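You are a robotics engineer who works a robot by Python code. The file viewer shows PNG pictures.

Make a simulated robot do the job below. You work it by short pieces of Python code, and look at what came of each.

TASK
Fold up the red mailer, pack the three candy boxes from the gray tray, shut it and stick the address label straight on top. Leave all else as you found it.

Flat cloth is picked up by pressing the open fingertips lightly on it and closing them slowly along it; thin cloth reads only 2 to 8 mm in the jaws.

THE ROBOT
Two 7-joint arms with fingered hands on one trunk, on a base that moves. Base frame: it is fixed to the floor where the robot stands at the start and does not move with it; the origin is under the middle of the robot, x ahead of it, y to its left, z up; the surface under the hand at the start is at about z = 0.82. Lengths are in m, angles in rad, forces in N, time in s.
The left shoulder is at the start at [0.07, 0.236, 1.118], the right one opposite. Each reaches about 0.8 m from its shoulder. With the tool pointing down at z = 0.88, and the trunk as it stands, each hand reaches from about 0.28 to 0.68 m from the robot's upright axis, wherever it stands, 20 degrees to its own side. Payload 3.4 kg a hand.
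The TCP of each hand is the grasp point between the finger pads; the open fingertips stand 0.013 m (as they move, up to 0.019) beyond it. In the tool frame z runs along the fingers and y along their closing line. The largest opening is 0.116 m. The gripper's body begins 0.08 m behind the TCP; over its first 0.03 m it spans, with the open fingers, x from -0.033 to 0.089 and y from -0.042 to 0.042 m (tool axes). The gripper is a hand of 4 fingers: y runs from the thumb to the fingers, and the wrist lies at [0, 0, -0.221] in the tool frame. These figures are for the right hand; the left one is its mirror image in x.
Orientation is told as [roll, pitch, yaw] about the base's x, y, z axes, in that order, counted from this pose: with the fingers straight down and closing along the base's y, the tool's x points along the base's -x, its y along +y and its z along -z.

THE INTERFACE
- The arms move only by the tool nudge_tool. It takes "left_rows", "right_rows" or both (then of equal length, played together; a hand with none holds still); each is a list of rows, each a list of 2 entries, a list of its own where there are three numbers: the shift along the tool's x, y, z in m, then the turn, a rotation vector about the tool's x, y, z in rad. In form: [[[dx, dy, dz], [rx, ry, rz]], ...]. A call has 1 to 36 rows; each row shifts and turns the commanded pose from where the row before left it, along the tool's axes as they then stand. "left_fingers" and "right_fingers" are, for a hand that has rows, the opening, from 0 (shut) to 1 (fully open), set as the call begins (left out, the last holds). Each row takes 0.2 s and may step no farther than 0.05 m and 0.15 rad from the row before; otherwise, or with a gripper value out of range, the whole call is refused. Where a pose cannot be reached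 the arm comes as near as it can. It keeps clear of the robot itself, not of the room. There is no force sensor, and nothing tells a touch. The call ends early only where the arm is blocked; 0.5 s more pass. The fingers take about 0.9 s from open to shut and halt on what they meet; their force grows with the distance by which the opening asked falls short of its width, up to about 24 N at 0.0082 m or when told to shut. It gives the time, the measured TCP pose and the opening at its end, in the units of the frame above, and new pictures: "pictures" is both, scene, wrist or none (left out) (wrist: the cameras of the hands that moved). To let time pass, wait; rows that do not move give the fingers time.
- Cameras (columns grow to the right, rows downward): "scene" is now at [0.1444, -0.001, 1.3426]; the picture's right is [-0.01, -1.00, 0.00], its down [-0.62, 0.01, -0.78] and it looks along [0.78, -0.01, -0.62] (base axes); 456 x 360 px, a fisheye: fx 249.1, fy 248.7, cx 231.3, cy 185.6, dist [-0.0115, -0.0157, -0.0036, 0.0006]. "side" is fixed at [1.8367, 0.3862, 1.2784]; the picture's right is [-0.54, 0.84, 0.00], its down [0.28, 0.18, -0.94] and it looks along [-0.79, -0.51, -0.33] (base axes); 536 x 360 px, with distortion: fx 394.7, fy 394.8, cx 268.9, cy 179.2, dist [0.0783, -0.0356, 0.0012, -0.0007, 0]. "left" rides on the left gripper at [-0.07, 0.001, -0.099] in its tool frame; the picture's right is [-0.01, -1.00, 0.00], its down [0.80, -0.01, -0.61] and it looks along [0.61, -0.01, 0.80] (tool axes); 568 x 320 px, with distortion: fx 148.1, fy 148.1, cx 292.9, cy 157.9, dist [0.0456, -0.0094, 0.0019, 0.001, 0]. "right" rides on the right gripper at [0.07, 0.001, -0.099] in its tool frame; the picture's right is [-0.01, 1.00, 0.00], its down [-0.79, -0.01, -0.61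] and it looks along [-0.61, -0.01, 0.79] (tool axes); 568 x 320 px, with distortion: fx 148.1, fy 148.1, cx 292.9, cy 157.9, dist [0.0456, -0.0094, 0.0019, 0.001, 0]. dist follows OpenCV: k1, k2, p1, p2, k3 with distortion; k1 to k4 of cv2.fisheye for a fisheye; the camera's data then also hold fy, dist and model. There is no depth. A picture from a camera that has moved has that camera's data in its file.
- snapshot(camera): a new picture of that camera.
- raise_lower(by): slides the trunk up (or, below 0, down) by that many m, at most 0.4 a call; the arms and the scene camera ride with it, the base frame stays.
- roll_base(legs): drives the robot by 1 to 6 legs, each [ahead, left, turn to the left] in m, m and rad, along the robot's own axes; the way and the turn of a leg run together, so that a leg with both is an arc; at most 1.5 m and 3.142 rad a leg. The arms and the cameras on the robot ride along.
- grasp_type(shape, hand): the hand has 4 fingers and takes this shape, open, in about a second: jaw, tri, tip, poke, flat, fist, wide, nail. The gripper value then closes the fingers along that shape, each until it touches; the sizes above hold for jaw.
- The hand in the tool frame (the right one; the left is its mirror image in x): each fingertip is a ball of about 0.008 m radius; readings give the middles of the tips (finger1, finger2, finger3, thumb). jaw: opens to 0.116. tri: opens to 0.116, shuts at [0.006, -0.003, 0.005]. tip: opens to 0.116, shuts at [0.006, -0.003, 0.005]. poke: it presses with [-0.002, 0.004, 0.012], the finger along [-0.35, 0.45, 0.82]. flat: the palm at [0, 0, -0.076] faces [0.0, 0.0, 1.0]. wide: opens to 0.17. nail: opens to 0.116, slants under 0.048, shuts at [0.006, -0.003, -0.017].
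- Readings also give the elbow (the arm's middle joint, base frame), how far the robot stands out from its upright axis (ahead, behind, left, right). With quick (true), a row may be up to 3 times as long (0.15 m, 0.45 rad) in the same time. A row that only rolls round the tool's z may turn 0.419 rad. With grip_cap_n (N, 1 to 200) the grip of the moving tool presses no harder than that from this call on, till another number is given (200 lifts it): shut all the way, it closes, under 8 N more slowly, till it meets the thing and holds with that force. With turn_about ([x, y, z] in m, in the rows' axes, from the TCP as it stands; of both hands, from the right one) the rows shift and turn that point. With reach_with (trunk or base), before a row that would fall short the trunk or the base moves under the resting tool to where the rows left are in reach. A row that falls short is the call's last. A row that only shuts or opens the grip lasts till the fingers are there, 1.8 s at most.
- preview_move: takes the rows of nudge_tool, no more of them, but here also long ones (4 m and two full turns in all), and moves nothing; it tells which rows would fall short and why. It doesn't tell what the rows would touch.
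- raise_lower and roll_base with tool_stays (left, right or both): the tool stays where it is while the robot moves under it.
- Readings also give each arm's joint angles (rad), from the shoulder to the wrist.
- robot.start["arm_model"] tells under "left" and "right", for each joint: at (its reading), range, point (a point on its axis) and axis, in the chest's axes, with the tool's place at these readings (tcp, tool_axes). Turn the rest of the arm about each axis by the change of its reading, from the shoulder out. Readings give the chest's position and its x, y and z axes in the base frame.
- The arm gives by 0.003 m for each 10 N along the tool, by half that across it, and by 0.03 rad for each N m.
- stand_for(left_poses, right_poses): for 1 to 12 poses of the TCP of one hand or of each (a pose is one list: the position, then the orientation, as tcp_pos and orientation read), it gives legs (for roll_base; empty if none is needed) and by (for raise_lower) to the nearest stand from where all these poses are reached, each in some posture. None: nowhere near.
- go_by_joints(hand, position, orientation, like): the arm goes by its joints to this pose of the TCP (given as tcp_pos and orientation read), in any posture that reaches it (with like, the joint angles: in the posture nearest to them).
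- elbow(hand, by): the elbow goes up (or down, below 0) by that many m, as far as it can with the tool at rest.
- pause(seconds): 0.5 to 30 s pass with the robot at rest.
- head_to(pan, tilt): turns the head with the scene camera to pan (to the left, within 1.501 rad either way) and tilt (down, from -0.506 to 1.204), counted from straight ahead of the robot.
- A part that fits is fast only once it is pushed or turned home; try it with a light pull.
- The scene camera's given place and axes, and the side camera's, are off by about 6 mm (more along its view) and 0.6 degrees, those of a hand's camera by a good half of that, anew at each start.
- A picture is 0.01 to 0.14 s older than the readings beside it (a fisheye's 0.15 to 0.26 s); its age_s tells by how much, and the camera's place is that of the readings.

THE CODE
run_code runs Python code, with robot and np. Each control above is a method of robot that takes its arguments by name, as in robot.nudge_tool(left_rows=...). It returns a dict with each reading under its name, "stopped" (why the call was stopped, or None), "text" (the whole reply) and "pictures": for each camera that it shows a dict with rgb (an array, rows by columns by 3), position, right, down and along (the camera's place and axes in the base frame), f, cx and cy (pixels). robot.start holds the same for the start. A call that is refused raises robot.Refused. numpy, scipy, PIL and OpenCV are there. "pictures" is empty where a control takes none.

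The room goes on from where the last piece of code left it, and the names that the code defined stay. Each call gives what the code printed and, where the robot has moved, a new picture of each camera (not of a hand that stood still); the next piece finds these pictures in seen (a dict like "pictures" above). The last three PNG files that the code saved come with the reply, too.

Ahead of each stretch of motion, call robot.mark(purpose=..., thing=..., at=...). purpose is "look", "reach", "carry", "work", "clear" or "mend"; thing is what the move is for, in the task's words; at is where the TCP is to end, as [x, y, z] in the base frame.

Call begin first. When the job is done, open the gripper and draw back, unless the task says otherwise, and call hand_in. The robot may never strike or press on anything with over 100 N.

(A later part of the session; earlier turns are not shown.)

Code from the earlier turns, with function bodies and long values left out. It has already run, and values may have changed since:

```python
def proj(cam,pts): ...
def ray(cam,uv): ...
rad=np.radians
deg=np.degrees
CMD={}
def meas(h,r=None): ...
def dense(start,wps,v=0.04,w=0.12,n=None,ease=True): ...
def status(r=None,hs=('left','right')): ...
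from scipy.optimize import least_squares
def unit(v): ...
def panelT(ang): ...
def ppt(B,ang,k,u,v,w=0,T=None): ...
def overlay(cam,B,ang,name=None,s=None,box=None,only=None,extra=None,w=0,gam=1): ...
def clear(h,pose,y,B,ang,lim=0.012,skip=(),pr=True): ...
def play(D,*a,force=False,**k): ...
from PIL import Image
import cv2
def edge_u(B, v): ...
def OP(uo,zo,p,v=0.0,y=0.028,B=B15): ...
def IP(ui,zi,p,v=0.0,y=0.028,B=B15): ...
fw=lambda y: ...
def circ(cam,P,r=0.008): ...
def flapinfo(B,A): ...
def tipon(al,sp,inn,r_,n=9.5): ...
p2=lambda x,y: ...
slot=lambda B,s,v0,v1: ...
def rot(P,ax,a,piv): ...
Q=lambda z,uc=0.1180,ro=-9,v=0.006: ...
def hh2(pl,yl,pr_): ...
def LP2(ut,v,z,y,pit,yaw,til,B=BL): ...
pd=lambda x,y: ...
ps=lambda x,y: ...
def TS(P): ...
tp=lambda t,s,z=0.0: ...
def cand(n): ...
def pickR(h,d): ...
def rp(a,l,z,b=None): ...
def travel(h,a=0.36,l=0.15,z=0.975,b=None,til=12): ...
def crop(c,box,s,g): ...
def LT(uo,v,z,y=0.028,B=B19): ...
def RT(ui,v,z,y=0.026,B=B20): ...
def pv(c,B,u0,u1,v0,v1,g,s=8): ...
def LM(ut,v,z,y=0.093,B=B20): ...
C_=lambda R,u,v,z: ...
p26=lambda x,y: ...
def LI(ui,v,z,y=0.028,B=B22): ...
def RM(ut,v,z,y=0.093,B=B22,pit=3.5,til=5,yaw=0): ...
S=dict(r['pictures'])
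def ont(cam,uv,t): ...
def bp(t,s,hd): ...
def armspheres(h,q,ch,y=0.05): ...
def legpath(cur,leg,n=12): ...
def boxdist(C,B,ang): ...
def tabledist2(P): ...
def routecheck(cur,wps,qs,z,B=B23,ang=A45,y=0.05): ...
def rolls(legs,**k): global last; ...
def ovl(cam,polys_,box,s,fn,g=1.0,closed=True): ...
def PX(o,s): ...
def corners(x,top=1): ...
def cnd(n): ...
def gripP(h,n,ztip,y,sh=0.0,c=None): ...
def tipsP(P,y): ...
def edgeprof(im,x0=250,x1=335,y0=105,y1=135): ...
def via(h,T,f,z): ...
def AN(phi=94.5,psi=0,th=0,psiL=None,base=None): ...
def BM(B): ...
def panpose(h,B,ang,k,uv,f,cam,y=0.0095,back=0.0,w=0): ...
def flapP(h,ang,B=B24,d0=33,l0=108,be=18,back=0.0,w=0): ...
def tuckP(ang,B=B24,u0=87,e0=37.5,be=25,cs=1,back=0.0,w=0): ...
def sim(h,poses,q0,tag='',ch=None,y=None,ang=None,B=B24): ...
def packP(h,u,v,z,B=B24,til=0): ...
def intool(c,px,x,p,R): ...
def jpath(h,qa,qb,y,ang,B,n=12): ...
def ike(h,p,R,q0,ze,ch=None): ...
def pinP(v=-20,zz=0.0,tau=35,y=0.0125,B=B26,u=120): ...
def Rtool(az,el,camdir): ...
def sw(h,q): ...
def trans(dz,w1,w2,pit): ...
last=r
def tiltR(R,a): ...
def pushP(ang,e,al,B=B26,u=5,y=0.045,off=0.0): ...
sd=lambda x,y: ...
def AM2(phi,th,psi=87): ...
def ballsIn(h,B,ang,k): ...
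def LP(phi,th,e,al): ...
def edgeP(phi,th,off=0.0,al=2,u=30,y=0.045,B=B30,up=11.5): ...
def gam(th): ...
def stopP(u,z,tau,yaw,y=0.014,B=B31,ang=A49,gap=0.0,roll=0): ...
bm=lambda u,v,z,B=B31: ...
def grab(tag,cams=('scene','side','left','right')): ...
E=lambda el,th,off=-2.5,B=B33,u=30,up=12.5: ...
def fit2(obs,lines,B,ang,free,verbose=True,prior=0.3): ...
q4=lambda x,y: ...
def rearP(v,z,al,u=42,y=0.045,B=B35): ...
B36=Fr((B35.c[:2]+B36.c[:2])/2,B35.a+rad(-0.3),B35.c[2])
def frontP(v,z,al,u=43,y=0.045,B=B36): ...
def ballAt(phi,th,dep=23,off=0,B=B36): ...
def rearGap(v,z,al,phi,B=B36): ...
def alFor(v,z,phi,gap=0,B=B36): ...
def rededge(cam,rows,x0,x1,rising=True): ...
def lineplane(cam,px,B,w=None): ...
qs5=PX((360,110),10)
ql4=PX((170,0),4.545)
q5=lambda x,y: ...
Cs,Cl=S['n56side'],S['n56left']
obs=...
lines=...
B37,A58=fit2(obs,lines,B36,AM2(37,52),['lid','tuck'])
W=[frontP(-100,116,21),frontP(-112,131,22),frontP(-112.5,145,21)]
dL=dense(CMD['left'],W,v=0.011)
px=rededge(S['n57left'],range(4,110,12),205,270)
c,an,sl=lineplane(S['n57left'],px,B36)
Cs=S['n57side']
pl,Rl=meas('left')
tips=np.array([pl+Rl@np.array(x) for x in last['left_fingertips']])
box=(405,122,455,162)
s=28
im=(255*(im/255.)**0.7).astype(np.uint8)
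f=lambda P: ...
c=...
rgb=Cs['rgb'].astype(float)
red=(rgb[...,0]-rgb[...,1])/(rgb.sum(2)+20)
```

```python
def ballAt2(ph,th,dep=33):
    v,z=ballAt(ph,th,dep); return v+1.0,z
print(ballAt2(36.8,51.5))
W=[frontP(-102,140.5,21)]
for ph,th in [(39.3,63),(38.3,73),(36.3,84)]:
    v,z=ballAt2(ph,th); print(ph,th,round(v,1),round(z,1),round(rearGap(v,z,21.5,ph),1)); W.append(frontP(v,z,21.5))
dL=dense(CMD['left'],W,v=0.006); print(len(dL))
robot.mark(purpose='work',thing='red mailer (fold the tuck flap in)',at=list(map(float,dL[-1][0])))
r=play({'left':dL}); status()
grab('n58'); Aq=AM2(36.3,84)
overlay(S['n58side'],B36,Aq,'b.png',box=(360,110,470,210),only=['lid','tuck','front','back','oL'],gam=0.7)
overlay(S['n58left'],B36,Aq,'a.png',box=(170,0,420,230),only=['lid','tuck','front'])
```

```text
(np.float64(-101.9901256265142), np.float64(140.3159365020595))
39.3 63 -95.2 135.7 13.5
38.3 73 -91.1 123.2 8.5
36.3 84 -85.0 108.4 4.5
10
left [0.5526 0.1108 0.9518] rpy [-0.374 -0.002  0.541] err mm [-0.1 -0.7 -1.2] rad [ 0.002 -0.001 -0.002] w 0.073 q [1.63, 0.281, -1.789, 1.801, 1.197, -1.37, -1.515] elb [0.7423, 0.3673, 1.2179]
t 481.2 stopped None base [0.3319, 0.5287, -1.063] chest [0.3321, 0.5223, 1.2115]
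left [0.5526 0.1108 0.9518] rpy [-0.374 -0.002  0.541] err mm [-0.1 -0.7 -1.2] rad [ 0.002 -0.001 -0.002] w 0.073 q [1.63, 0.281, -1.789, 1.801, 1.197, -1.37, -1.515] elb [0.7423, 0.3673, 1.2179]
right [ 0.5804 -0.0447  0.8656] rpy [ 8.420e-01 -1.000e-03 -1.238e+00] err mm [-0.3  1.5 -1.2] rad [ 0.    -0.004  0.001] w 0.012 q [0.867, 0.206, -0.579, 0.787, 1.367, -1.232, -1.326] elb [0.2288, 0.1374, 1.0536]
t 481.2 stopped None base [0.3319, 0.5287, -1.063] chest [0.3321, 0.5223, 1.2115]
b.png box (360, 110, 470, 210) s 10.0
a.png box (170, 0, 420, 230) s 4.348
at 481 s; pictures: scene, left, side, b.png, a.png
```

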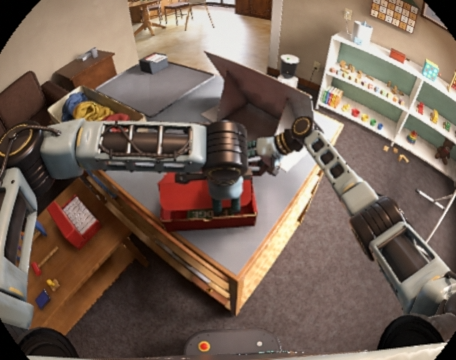

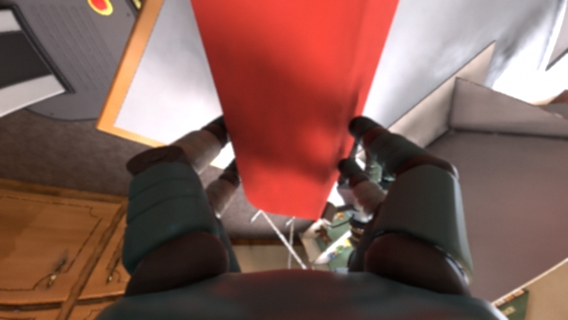

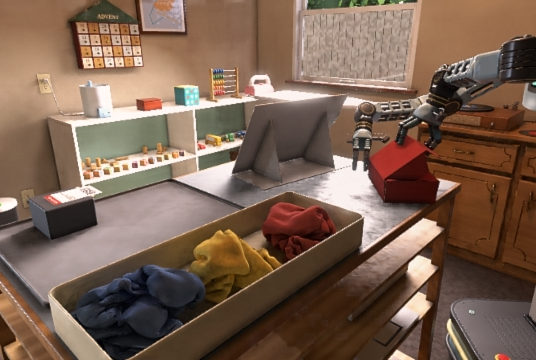

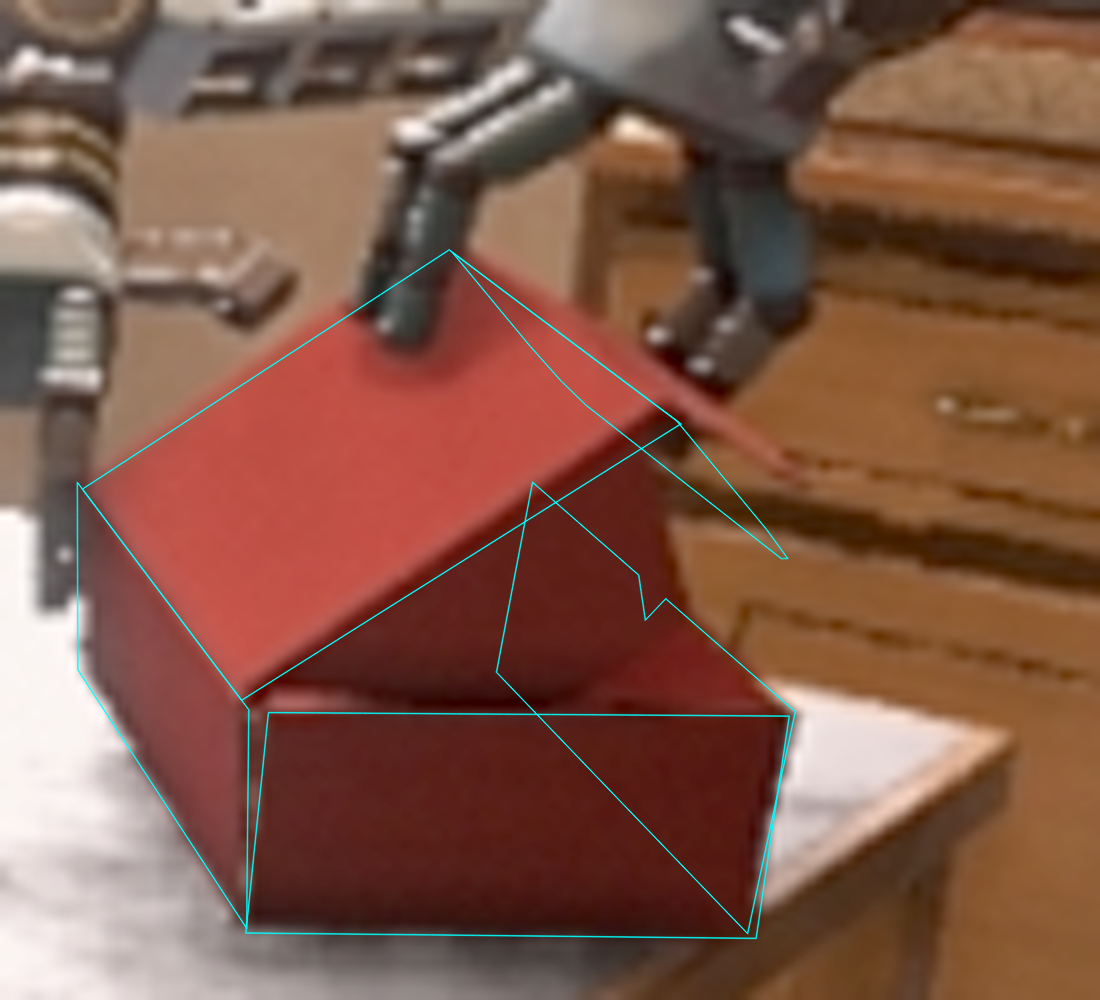

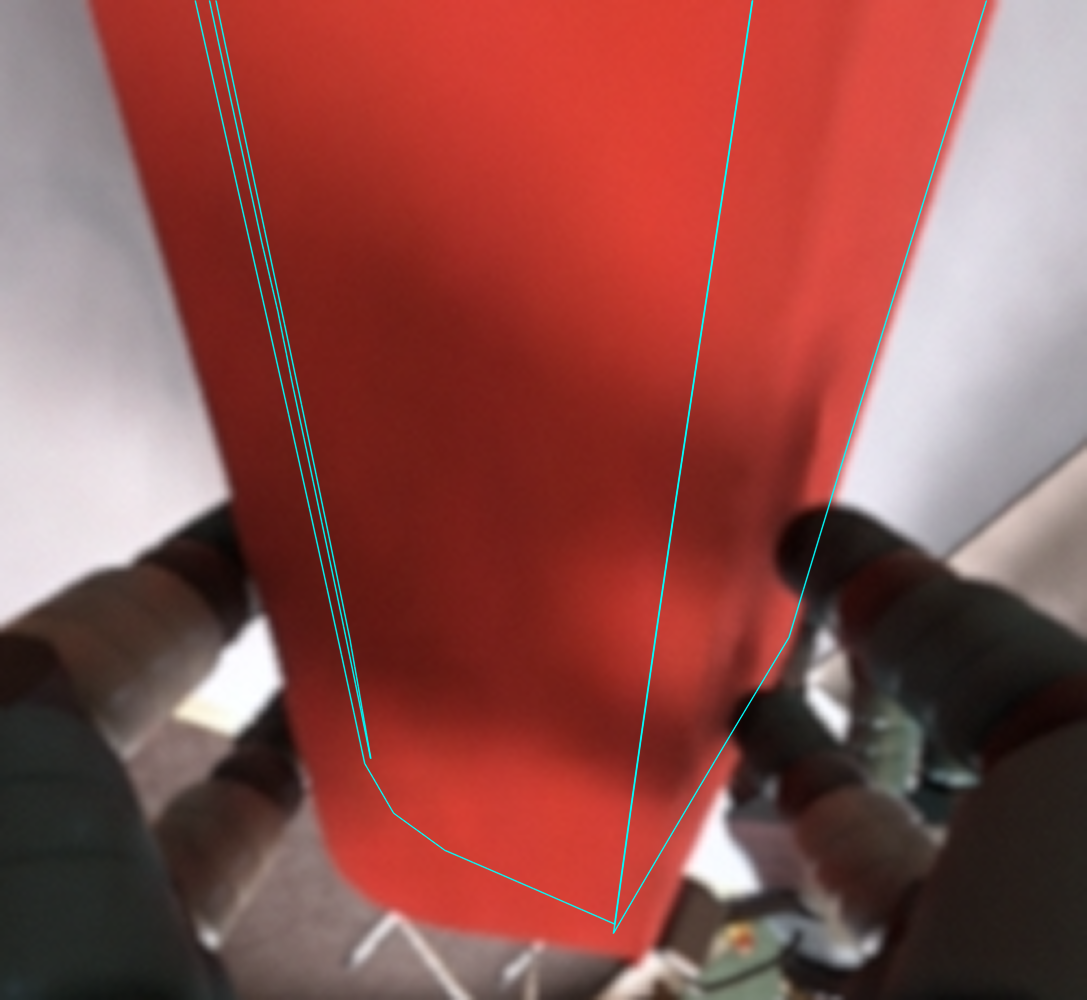

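```python
def faceB(ph,th,e,off=0,B=B36):
    b=B.inv(ppt(B,AM2(ph,th),'tuck',43,279.8+e,-9.5-off))*1000; return b[1]+0.7,b[2]
Wb=[frontP(-98,117,22),frontP(-111,131,22),frontP(-108,152,21.5),frontP(-93,157,21)]
dL=dense(CMD['left'],Wb,v=0.013)
for P in dL: print((B36.inv(P[0]+P[1]@np.array([0,0.045,0.005]))*1000).round(0),end=' '); clear('left',P,0.045,B36,AM2(38.5,53),lim=0.015)
for ph,th,e in [(38,52,54),(26,54,54),(22,62,53),(23,72,51.5),(27.5,81,50.5),(32,90,50),(33,104,48),(21,104,46)]:
    v,z=faceB(ph,th,e); ed=B36.inv(ppt(B36,AM2(ph,th),'tuck',43,343,0))*1000
    print(ph,th,e,'ball',round(v,1),round(z,1),'edge',ed[1:].round(0),end=' '); clear('left',frontP(v,z,21),0.045,B36,AM2(ph,th),lim=0.012)
```

```text
[ 43. -90. 111.]    left lid: tipc- -0, tipb- -0, distc- 4, distb- 4 | tuck: distc+ 2, distb+ 2, distc- 14, distb- 14
[  43. -100.  118.]    left lid: tipb- -1, tipc- -1, distc- 4, distb- 4 | tuck: distb+ 6, distc+ 6, distb- 6, distc- 6
[  43. -109.  127.]    left lid: tipb- -0, tipc- -0, distb- 5, distc- 5 | tuck: tipc- 0, tipb- 0, distc- 5, distb- 5
[  43. -111.  138.]    left lid: tipb- 9, tipc- 9 | tuck: tipb+ 7, tipc+ 7, tipb- 9, tipc- 9
[  43. -109.  151.]    left tuck: tipc+ 10, tipb+ 10
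[  43. -100.  156.]    left tuck: tipb+ 10, tipc+ 10
[ 43. -93. 157.]    left tuck: tipb+ 9, tipc+ 9
38 52 54 ball -87.4 148.9 edge [-95. 137.]    left tuck: tipb+ -0, tipc+ -0, distc+ 6, distb+ 6
26 54 54 ball -100.3 111.0 edge [-105.   98.]    left tuck: tipb+ -0, tipc+ -0, distb+ 7, distc+ 7
22 62 53 ball -98.9 92.2 edge [-101.   78.]    left lid: tipb- 10, tipc- 10 | tuck: tipb+ -0, tipc+ -0, distb+ 7, distc+ 7
23 72 51.5 ball -92.2 88.6 edge [-93.  74.]    left lid: tipb- 7, tipc- 7 | tuck: tipb+ -0, tipc+ -0, distc+ 6, distb+ 6
27.5 81 50.5 ball -84.2 96.3 edge [-85.  80.]    left lid: tipb- 10, tipc- 10 | tuck: tipb+ -1, tipc+ -1, distb+ 6, distc+ 6
32 90 50 ball -75.6 103.4 edge [-75.  87.]    left tuck: tipb+ -1, tipc+ -1, distb+ 6, distc+ 6
33 104 48 ball -64.4 100.5 edge [-61.  83.]    left tuck: tipb+ -1, tipc+ -1, distb+ 5, distc+ 5
21 104 46 ball -68.1 72.2 edge [-61.  54.]    left front: tipc+ -0, tipb+ -0, distc+ 2, distb+ 2 | lid: tipb- 4, tipc- 4, distc- 10, distb- 10 | tuck: tipb+ -1, tipc+ -1, distb+ 4, distc+ 4
at 481 s; pictures: none, as the robot has not moved
```

```python
Wb=[frontP(-97,118,24),frontP(-110,133,25),frontP(-107,153,23),frontP(-89,158,21)]
dL=dense(CMD['left'],Wb,v=0.013)
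robot.mark(purpose='mend',thing='red mailer (tuck flap face)',at=list(map(float,dL[-1][0])))
r=play({'left':dL}); status()
grab('n59')
px=rededge(S['n59left'],range(4,110,12),180,250); c,an,sl=lineplane(S['n59left'],px,B36); print(c.round(1),an.round(2),'edge v at z=138',(c[1]+(c[2]-138)*np.tan(rad(an))).round(1))
overlay(S['n59side'],B36,AM2(38,53),'b.png',box=(385,120,455,170),only=['lid','tuck'],gam=0.7,w=-1.5)
overlay(S['n59left'],B36,AM2(38,53),'a.png',box=(190,0,420,220),only=['lid','tuck'],w=-1.5)
```

```text
left [0.5511 0.1147 1.0005] rpy [-0.363 -0.004  0.539] err mm [ 0.4 -0.1 -1.8] rad [ 0.005 -0.002 -0.004] w 0.0732 q [1.705, 0.295, -1.712, 1.822, 1.3, -1.443, -1.548] elb [0.747, 0.3696, 1.2436]
t 483.3 stopped None base [0.3319, 0.5287, -1.063] chest [0.3313, 0.5234, 1.2128]
left [0.5511 0.1147 1.0005] rpy [-0.363 -0.004  0.539] err mm [ 0.4 -0.1 -1.8] rad [ 0.005 -0.002 -0.004] w 0.0732 q [1.705, 0.295, -1.712, 1.822, 1.3, -1.443, -1.548] elb [0.747, 0.3696, 1.2436]
right [ 0.5802 -0.0449  0.8655] rpy [ 8.420e-01 -1.000e-03 -1.238e+00] err mm [-0.5  1.3 -1.3] rad [ 0.    -0.004  0.001] w 0.0112 q [0.867, 0.204, -0.579, 0.782, 1.367, -1.23, -1.333] elb [0.2299, 0.1352, 1.0527]
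t 483.3 stopped None base [0.3319, 0.5287, -1.063] chest [0.3313, 0.5234, 1.2128]
[-19.9 -83.9 266.7] [-4.45 -4.48 -4.5  -4.53 -4.51 -4.53 -4.54 -4.59 -4.6 ] edge v at z=138 [-94.  -94.  -94.1 -94.1 -94.1 -94.1 -94.2 -94.3 -94.3]
b.png box (385, 120, 455, 170) s 20.0
a.png box (190, 0, 420, 220) s 4.545
at 483 s; pictures: scene, left, side, b.png, a.png
```

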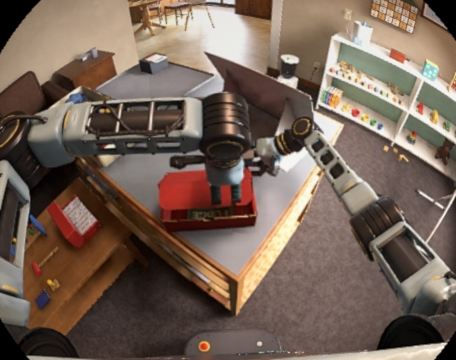

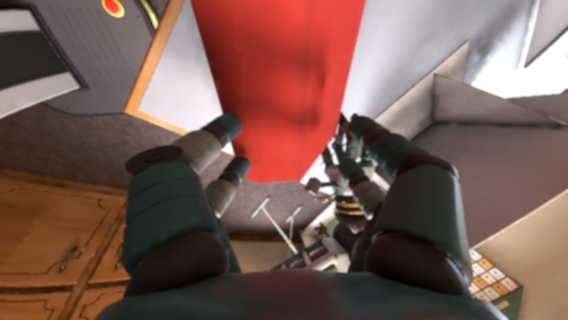

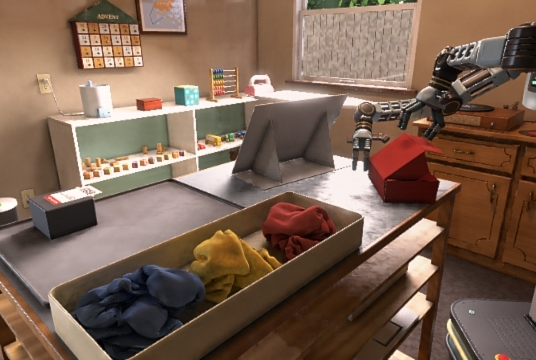

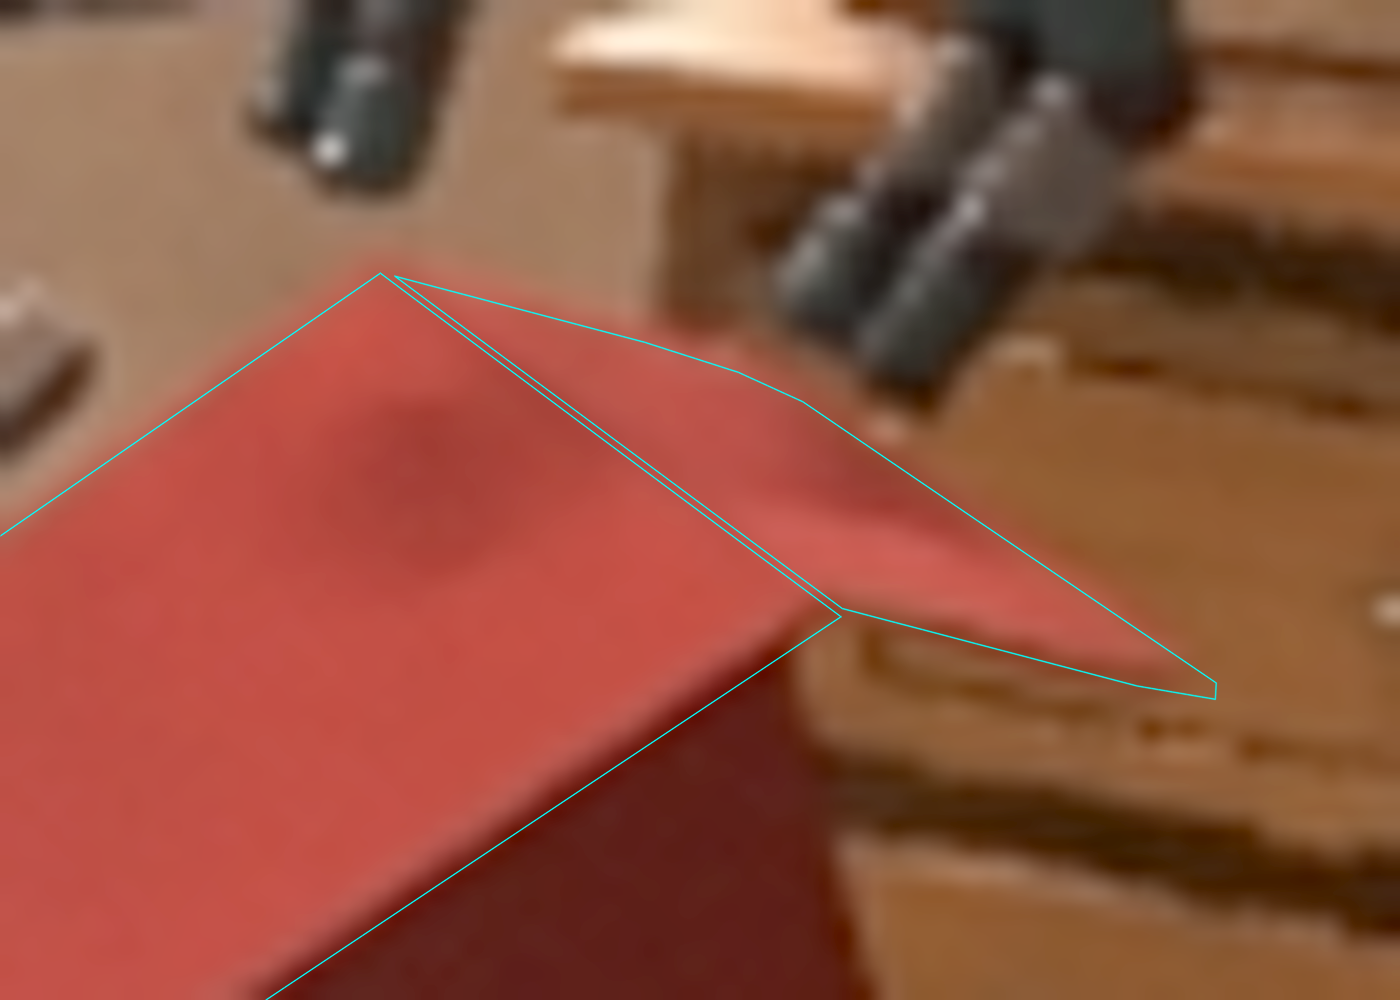

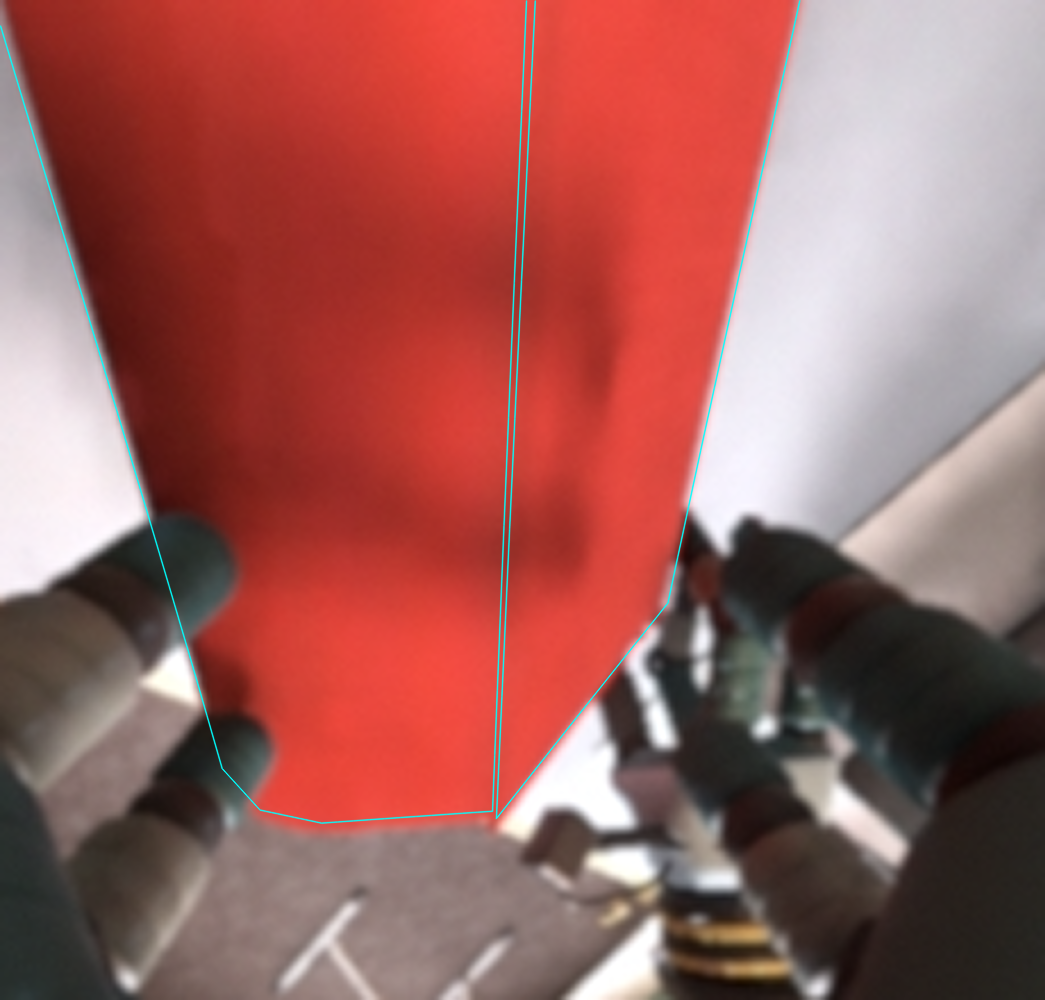

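```python
W=[frontP(*faceB(ph,th,e),21) for ph,th,e in [(38,52.5,53),(31,53,53),(25,55,52.5),(22,63,51.5),(23,72,50.5),(27,80,49.5)]]
dL=dense(CMD['left'],W,v=0.008); print(len(dL))
robot.mark(purpose='work',thing='red mailer (fold the tuck flap in)',at=list(map(float,dL[-1][0])))
r=play({'left':dL}); status()
grab('n60'); Aq=AM2(27,80)
overlay(S['n60side'],B36,Aq,'b.png',box=(360,110,470,210),only=['lid','tuck','front','back','oL'],gam=0.7)
overlay(S['n60left'],B36,Aq,'a.png',box=(170,0,420,230),only=['lid','tuck','front'])
```

```text
12
left [0.5513 0.11   0.9394] rpy [-0.363 -0.004  0.539] err mm [-1.7 -0.9 -1.2] rad [ 0.005 -0.002 -0.004] w 0.0732 q [1.599, 0.274, -1.799, 1.782, 1.175, -1.356, -1.518] elb [0.7448, 0.3652, 1.2122]
t 486.3 stopped None base [0.3319, 0.5287, -1.063] chest [0.3314, 0.5237, 1.2128]
left [0.5513 0.11   0.9394] rpy [-0.363 -0.004  0.539] err mm [-1.7 -0.9 -1.2] rad [ 0.005 -0.002 -0.004] w 0.0732 q [1.599, 0.274, -1.799, 1.782, 1.175, -1.356, -1.518] elb [0.7448, 0.3652, 1.2122]
right [ 0.5806 -0.0447  0.8656] rpy [ 8.420e-01 -1.000e-03 -1.238e+00] err mm [-0.1  1.5 -1.2] rad [ 0.    -0.004  0.001] w 0.0133 q [0.867, 0.204, -0.579, 0.778, 1.367, -1.23, -1.333] elb [0.2299, 0.1352, 1.0527]
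t 486.3 stopped None base [0.3319, 0.5287, -1.063] chest [0.3314, 0.5237, 1.2128]
b.png box (360, 110, 470, 210) s 10.0
a.png box (170, 0, 420, 230) s 4.348
at 486 s; pictures: scene, left, side, b.png, a.png
```

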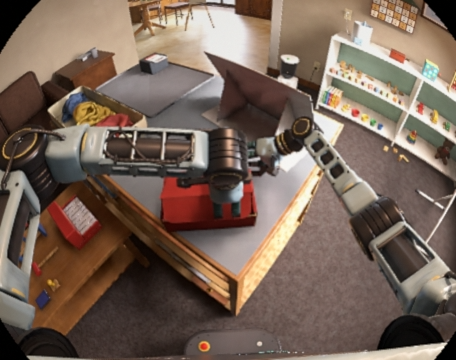

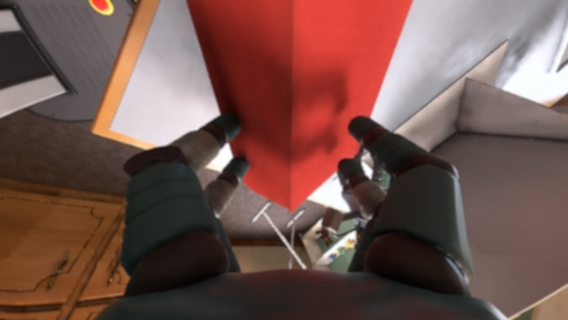

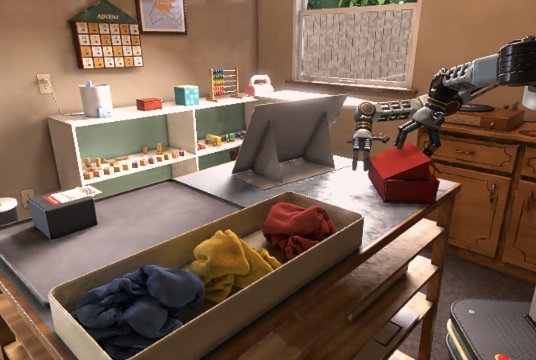

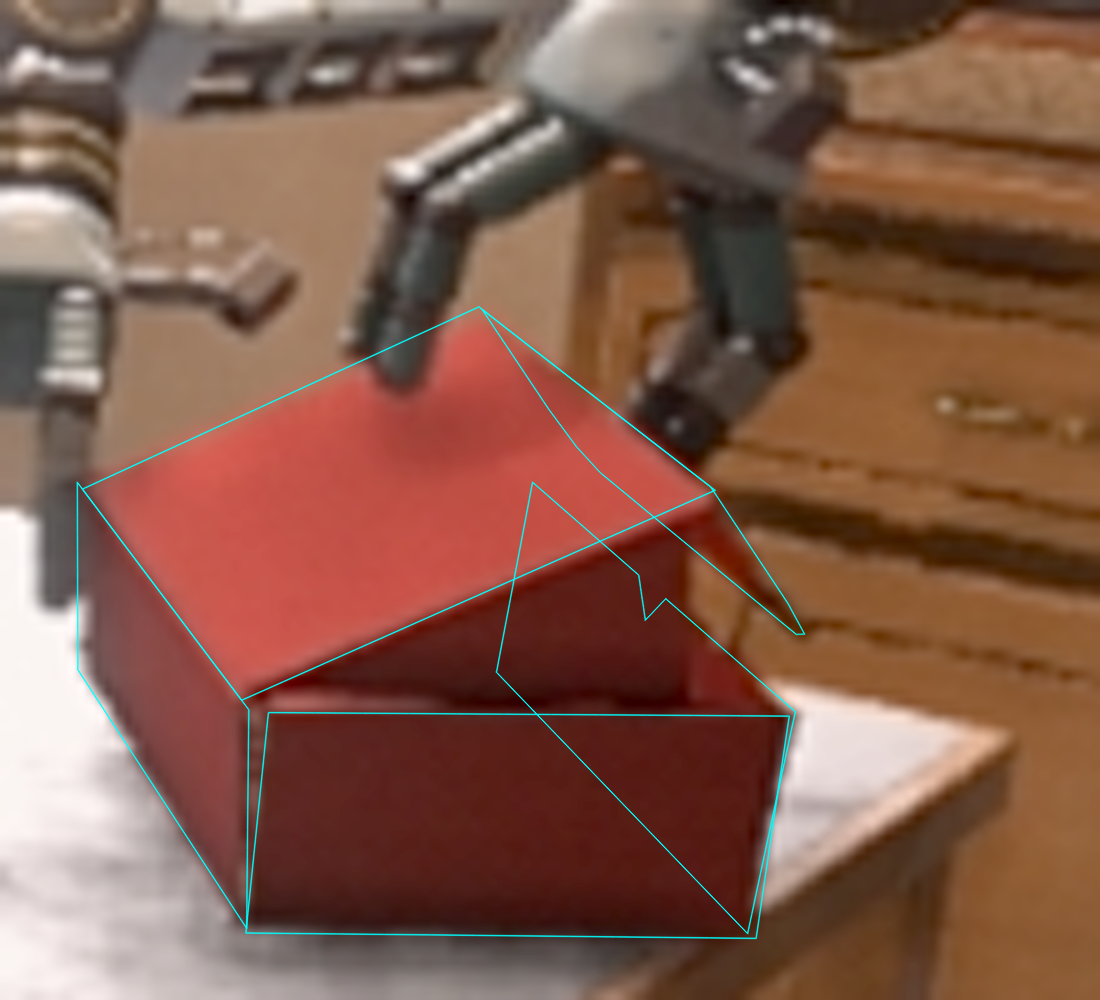

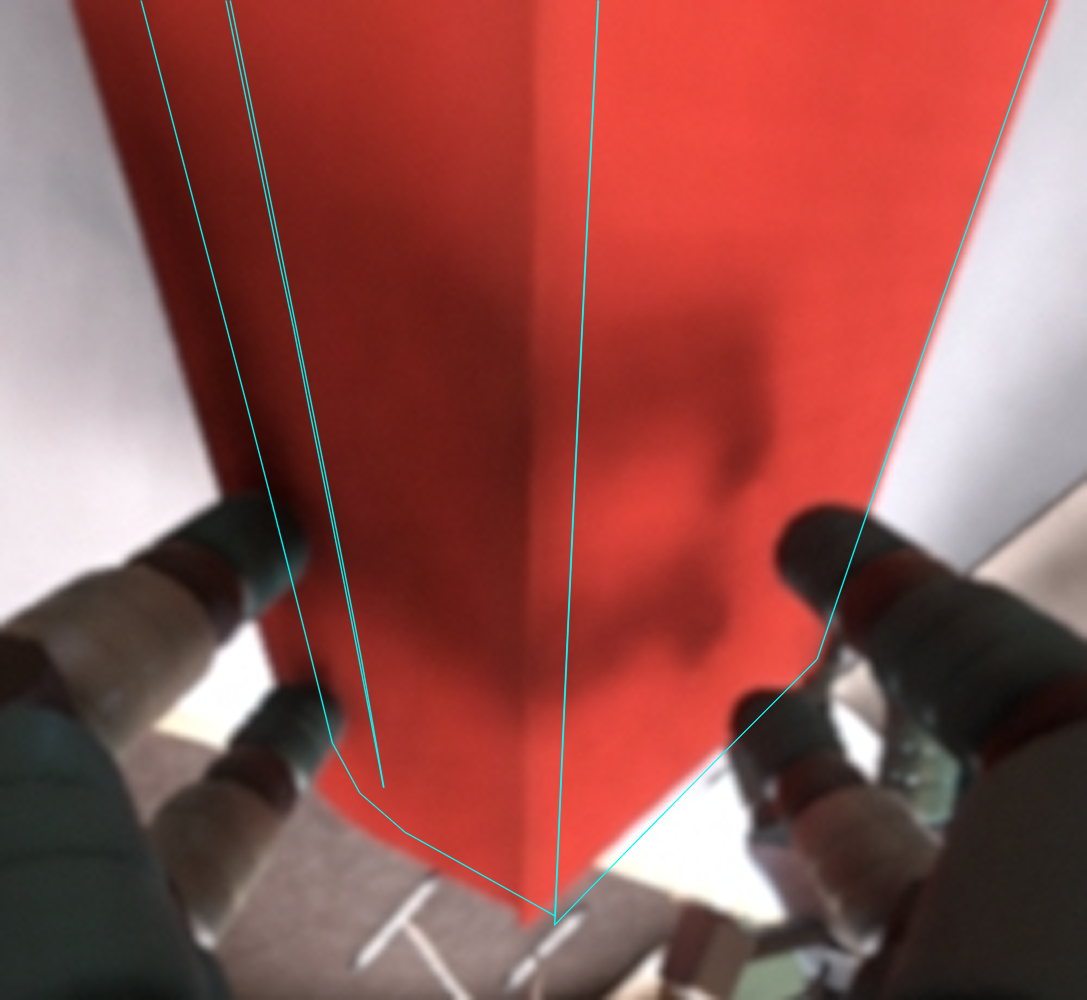

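```python
ql5=PX((170,0),4.348)
def fitA(obs,lines,B,ang):
    def f(x):
        a=AM2(x[0],x[1]); T=panelT(a); o=[proj(c,ppt(B,a,k,*q,T=T))-np.array(px) for c,k,q,px in obs]; l=[]; g=np.linspace(0,1,80)[:,None]
        for c,k,q0,q1,px in lines:
            P=ppt(B,a,k,*q0,T=T)*(1-g)+ppt(B,a,k,*q1,T=T)*g; uv=proj(c,P); d=np.linalg.norm(uv-px,axis=1); i=min(max(d.argmin(),1),78)
            t=unit(uv[i+1]-uv[i-1]); l.append(t[0]*(px[1]-uv[i][1])-t[1]*(px[0]-uv[i][0]))
        return np.r_[np.concatenate(o),l]
    s=least_squares(f,ang,diff_step=1e-4); print('phi,th',s.x.round(1),'res',s.fun.round(1)); return s.x
Cs,Cl=S['n60side'],S['n60left']
EL=lambda px:(Cl,'tuck',(-84,343,-1.5),(84,343,-1.5),px); CL=lambda px:(Cl,'lid',(-107,281,-1.5),(107,281,-1.5),px)
x=fitA([(Cs,'lid',(-107.4,279.8,-1.5),q5(716,503)),(Cl,'lid',(107.4,281,-1.5),ql5(522,925))],[EL(ql5(72,0)),EL(ql5(218,490)),CL(ql5(535,0)),CL(ql5(528,500))],B36,[24,74])
A60=AM2(*x); print(ballsIn('left',B36,A60,'tuck')-np.array([0,279.8,0])); print('edge',(B36.inv(ppt(B36,A60,'tuck',43,343,0))*1000).round(1))
pl,Rl=meas('left'); print((B36.inv(np.array([pl+Rl@np.array(t) for t in last['left_fingertips']]))*1000).round(1))
overlay(Cs,B36,A60,'b.png',box=(385,130,455,190),only=['lid','tuck','front'],gam=0.7,w=-1.5)
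overlay(S['n60right'],B36,A60,'c.png',box=(130,0,500,240),only=['lid','back','oR','sR'])
```

```text
phi,th [23.8 72.7] res [ 0.2  0.1  1.8 -3.4 -0.4  0.6 -0.   0.9]
[[ 25.7  42.7  -7.8]
 [ 63.9  43.5  -8.6]
 [ 65.2 -37.1  34.2]
 [ 27.1 -36.8  35.7]]
edge [ 43.  -92.7  75.4]
[[ 2.570e+01 -8.510e+01  9.600e+01]
 [ 6.390e+01 -8.630e+01  9.590e+01]
 [ 6.520e+01 -1.000e+00  1.285e+02]
 [ 2.710e+01 -1.000e-01  1.273e+02]]
b.png box (385, 130, 455, 190) s 16.667
c.png box (130, 0, 500, 240) s 4.054
at 486 s; pictures: b.png, c.png
```

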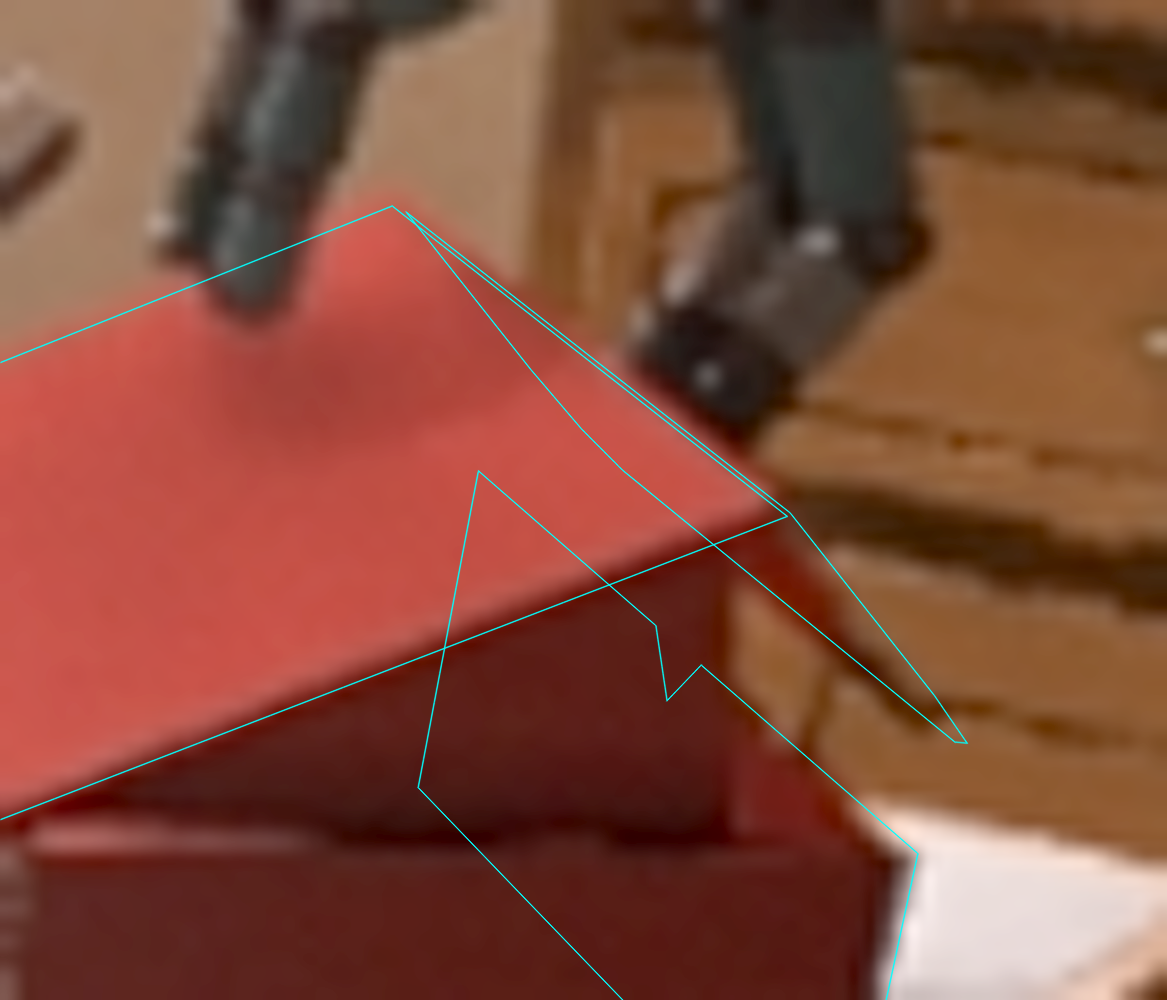

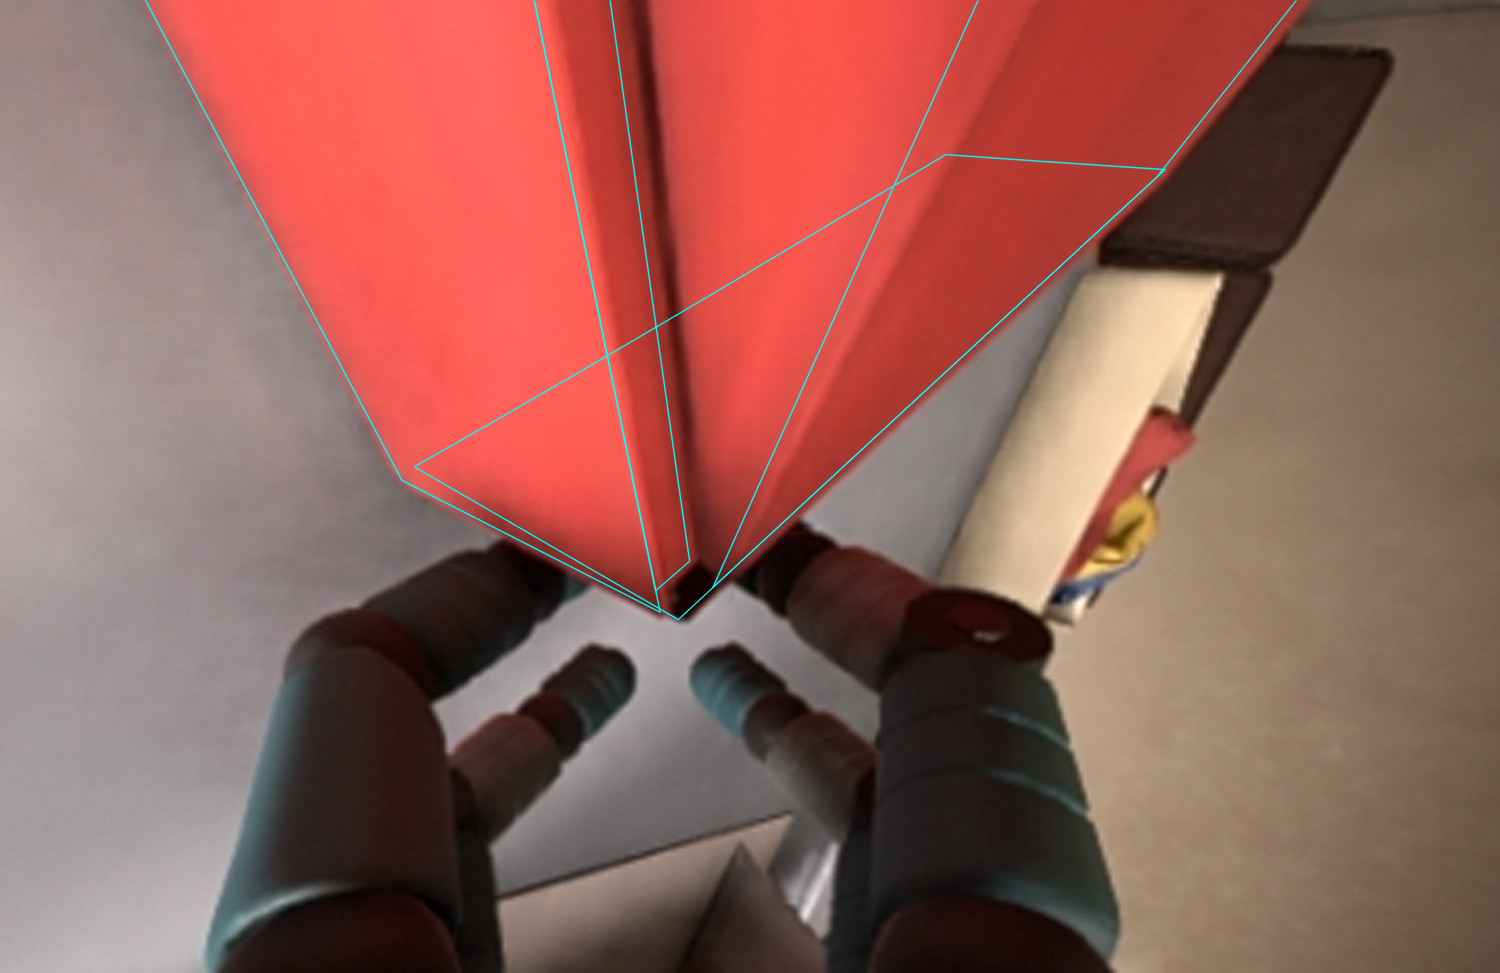

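```python
W=[frontP(*faceB(ph,th,e,off=-0.6),21) for ph,th,e in [(24.6,79,42.5),(28,84.5,42),(31.5,90,41.5),(32.5,103,40)]]
dL=dense(CMD['left'],W,v=0.006); print(len(dL),[(B36.inv(P[0]+P[1]@np.array([0,0.045,0.005]))*1000).round(0)[1:].tolist() for P in dL])
r=play({'left':dL}); status()
grab('n61'); Aq=AM2(32.5,103)
overlay(S['n61side'],B36,Aq,'b.png',box=(360,110,470,210),only=['lid','tuck','front','back','oL'],gam=0.7)
overlay(S['n61left'],B36,Aq,'a.png',box=(170,0,420,230),only=['lid','tuck','front'])
```

```text
6 [[-82.0, 95.0], [-78.0, 100.0], [-75.0, 105.0], [-71.0, 109.0], [-65.0, 108.0], [-62.0, 107.0]]
left [0.5644 0.092  0.9501] rpy [-0.361 -0.003  0.539] err mm [-0.1  0.2 -1.2] rad [ 0.006  0.    -0.004] w 0.0737 q [1.625, 0.265, -1.792, 1.707, 1.222, -1.339, -1.592] elb [0.745, 0.3628, 1.2196]
t 487.9 stopped None base [0.3319, 0.5287, -1.063] chest [0.3315, 0.5238, 1.2126]
left [0.5644 0.092  0.9501] rpy [-0.361 -0.003  0.539] err mm [-0.1  0.2 -1.2] rad [ 0.006  0.    -0.004] w 0.0737 q [1.625, 0.265, -1.792, 1.707, 1.222, -1.339, -1.592] elb [0.745, 0.3628, 1.2196]
right [ 0.5806 -0.0452  0.8659] rpy [ 0.842 -0.003 -1.238] err mm [-0.1  1.  -0.9] rad [-0.001 -0.005  0.001] w 0.0133 q [0.869, 0.202, -0.579, 0.775, 1.368, -1.23, -1.337] elb [0.2307, 0.1373, 1.0526]
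t 487.9 stopped None base [0.3319, 0.5287, -1.063] chest [0.3315, 0.5238, 1.2126]
b.png box (360, 110, 470, 210) s 10.0
a.png box (170, 0, 420, 230) s 4.348
at 488 s; pictures: scene, left, side, b.png, a.png
```

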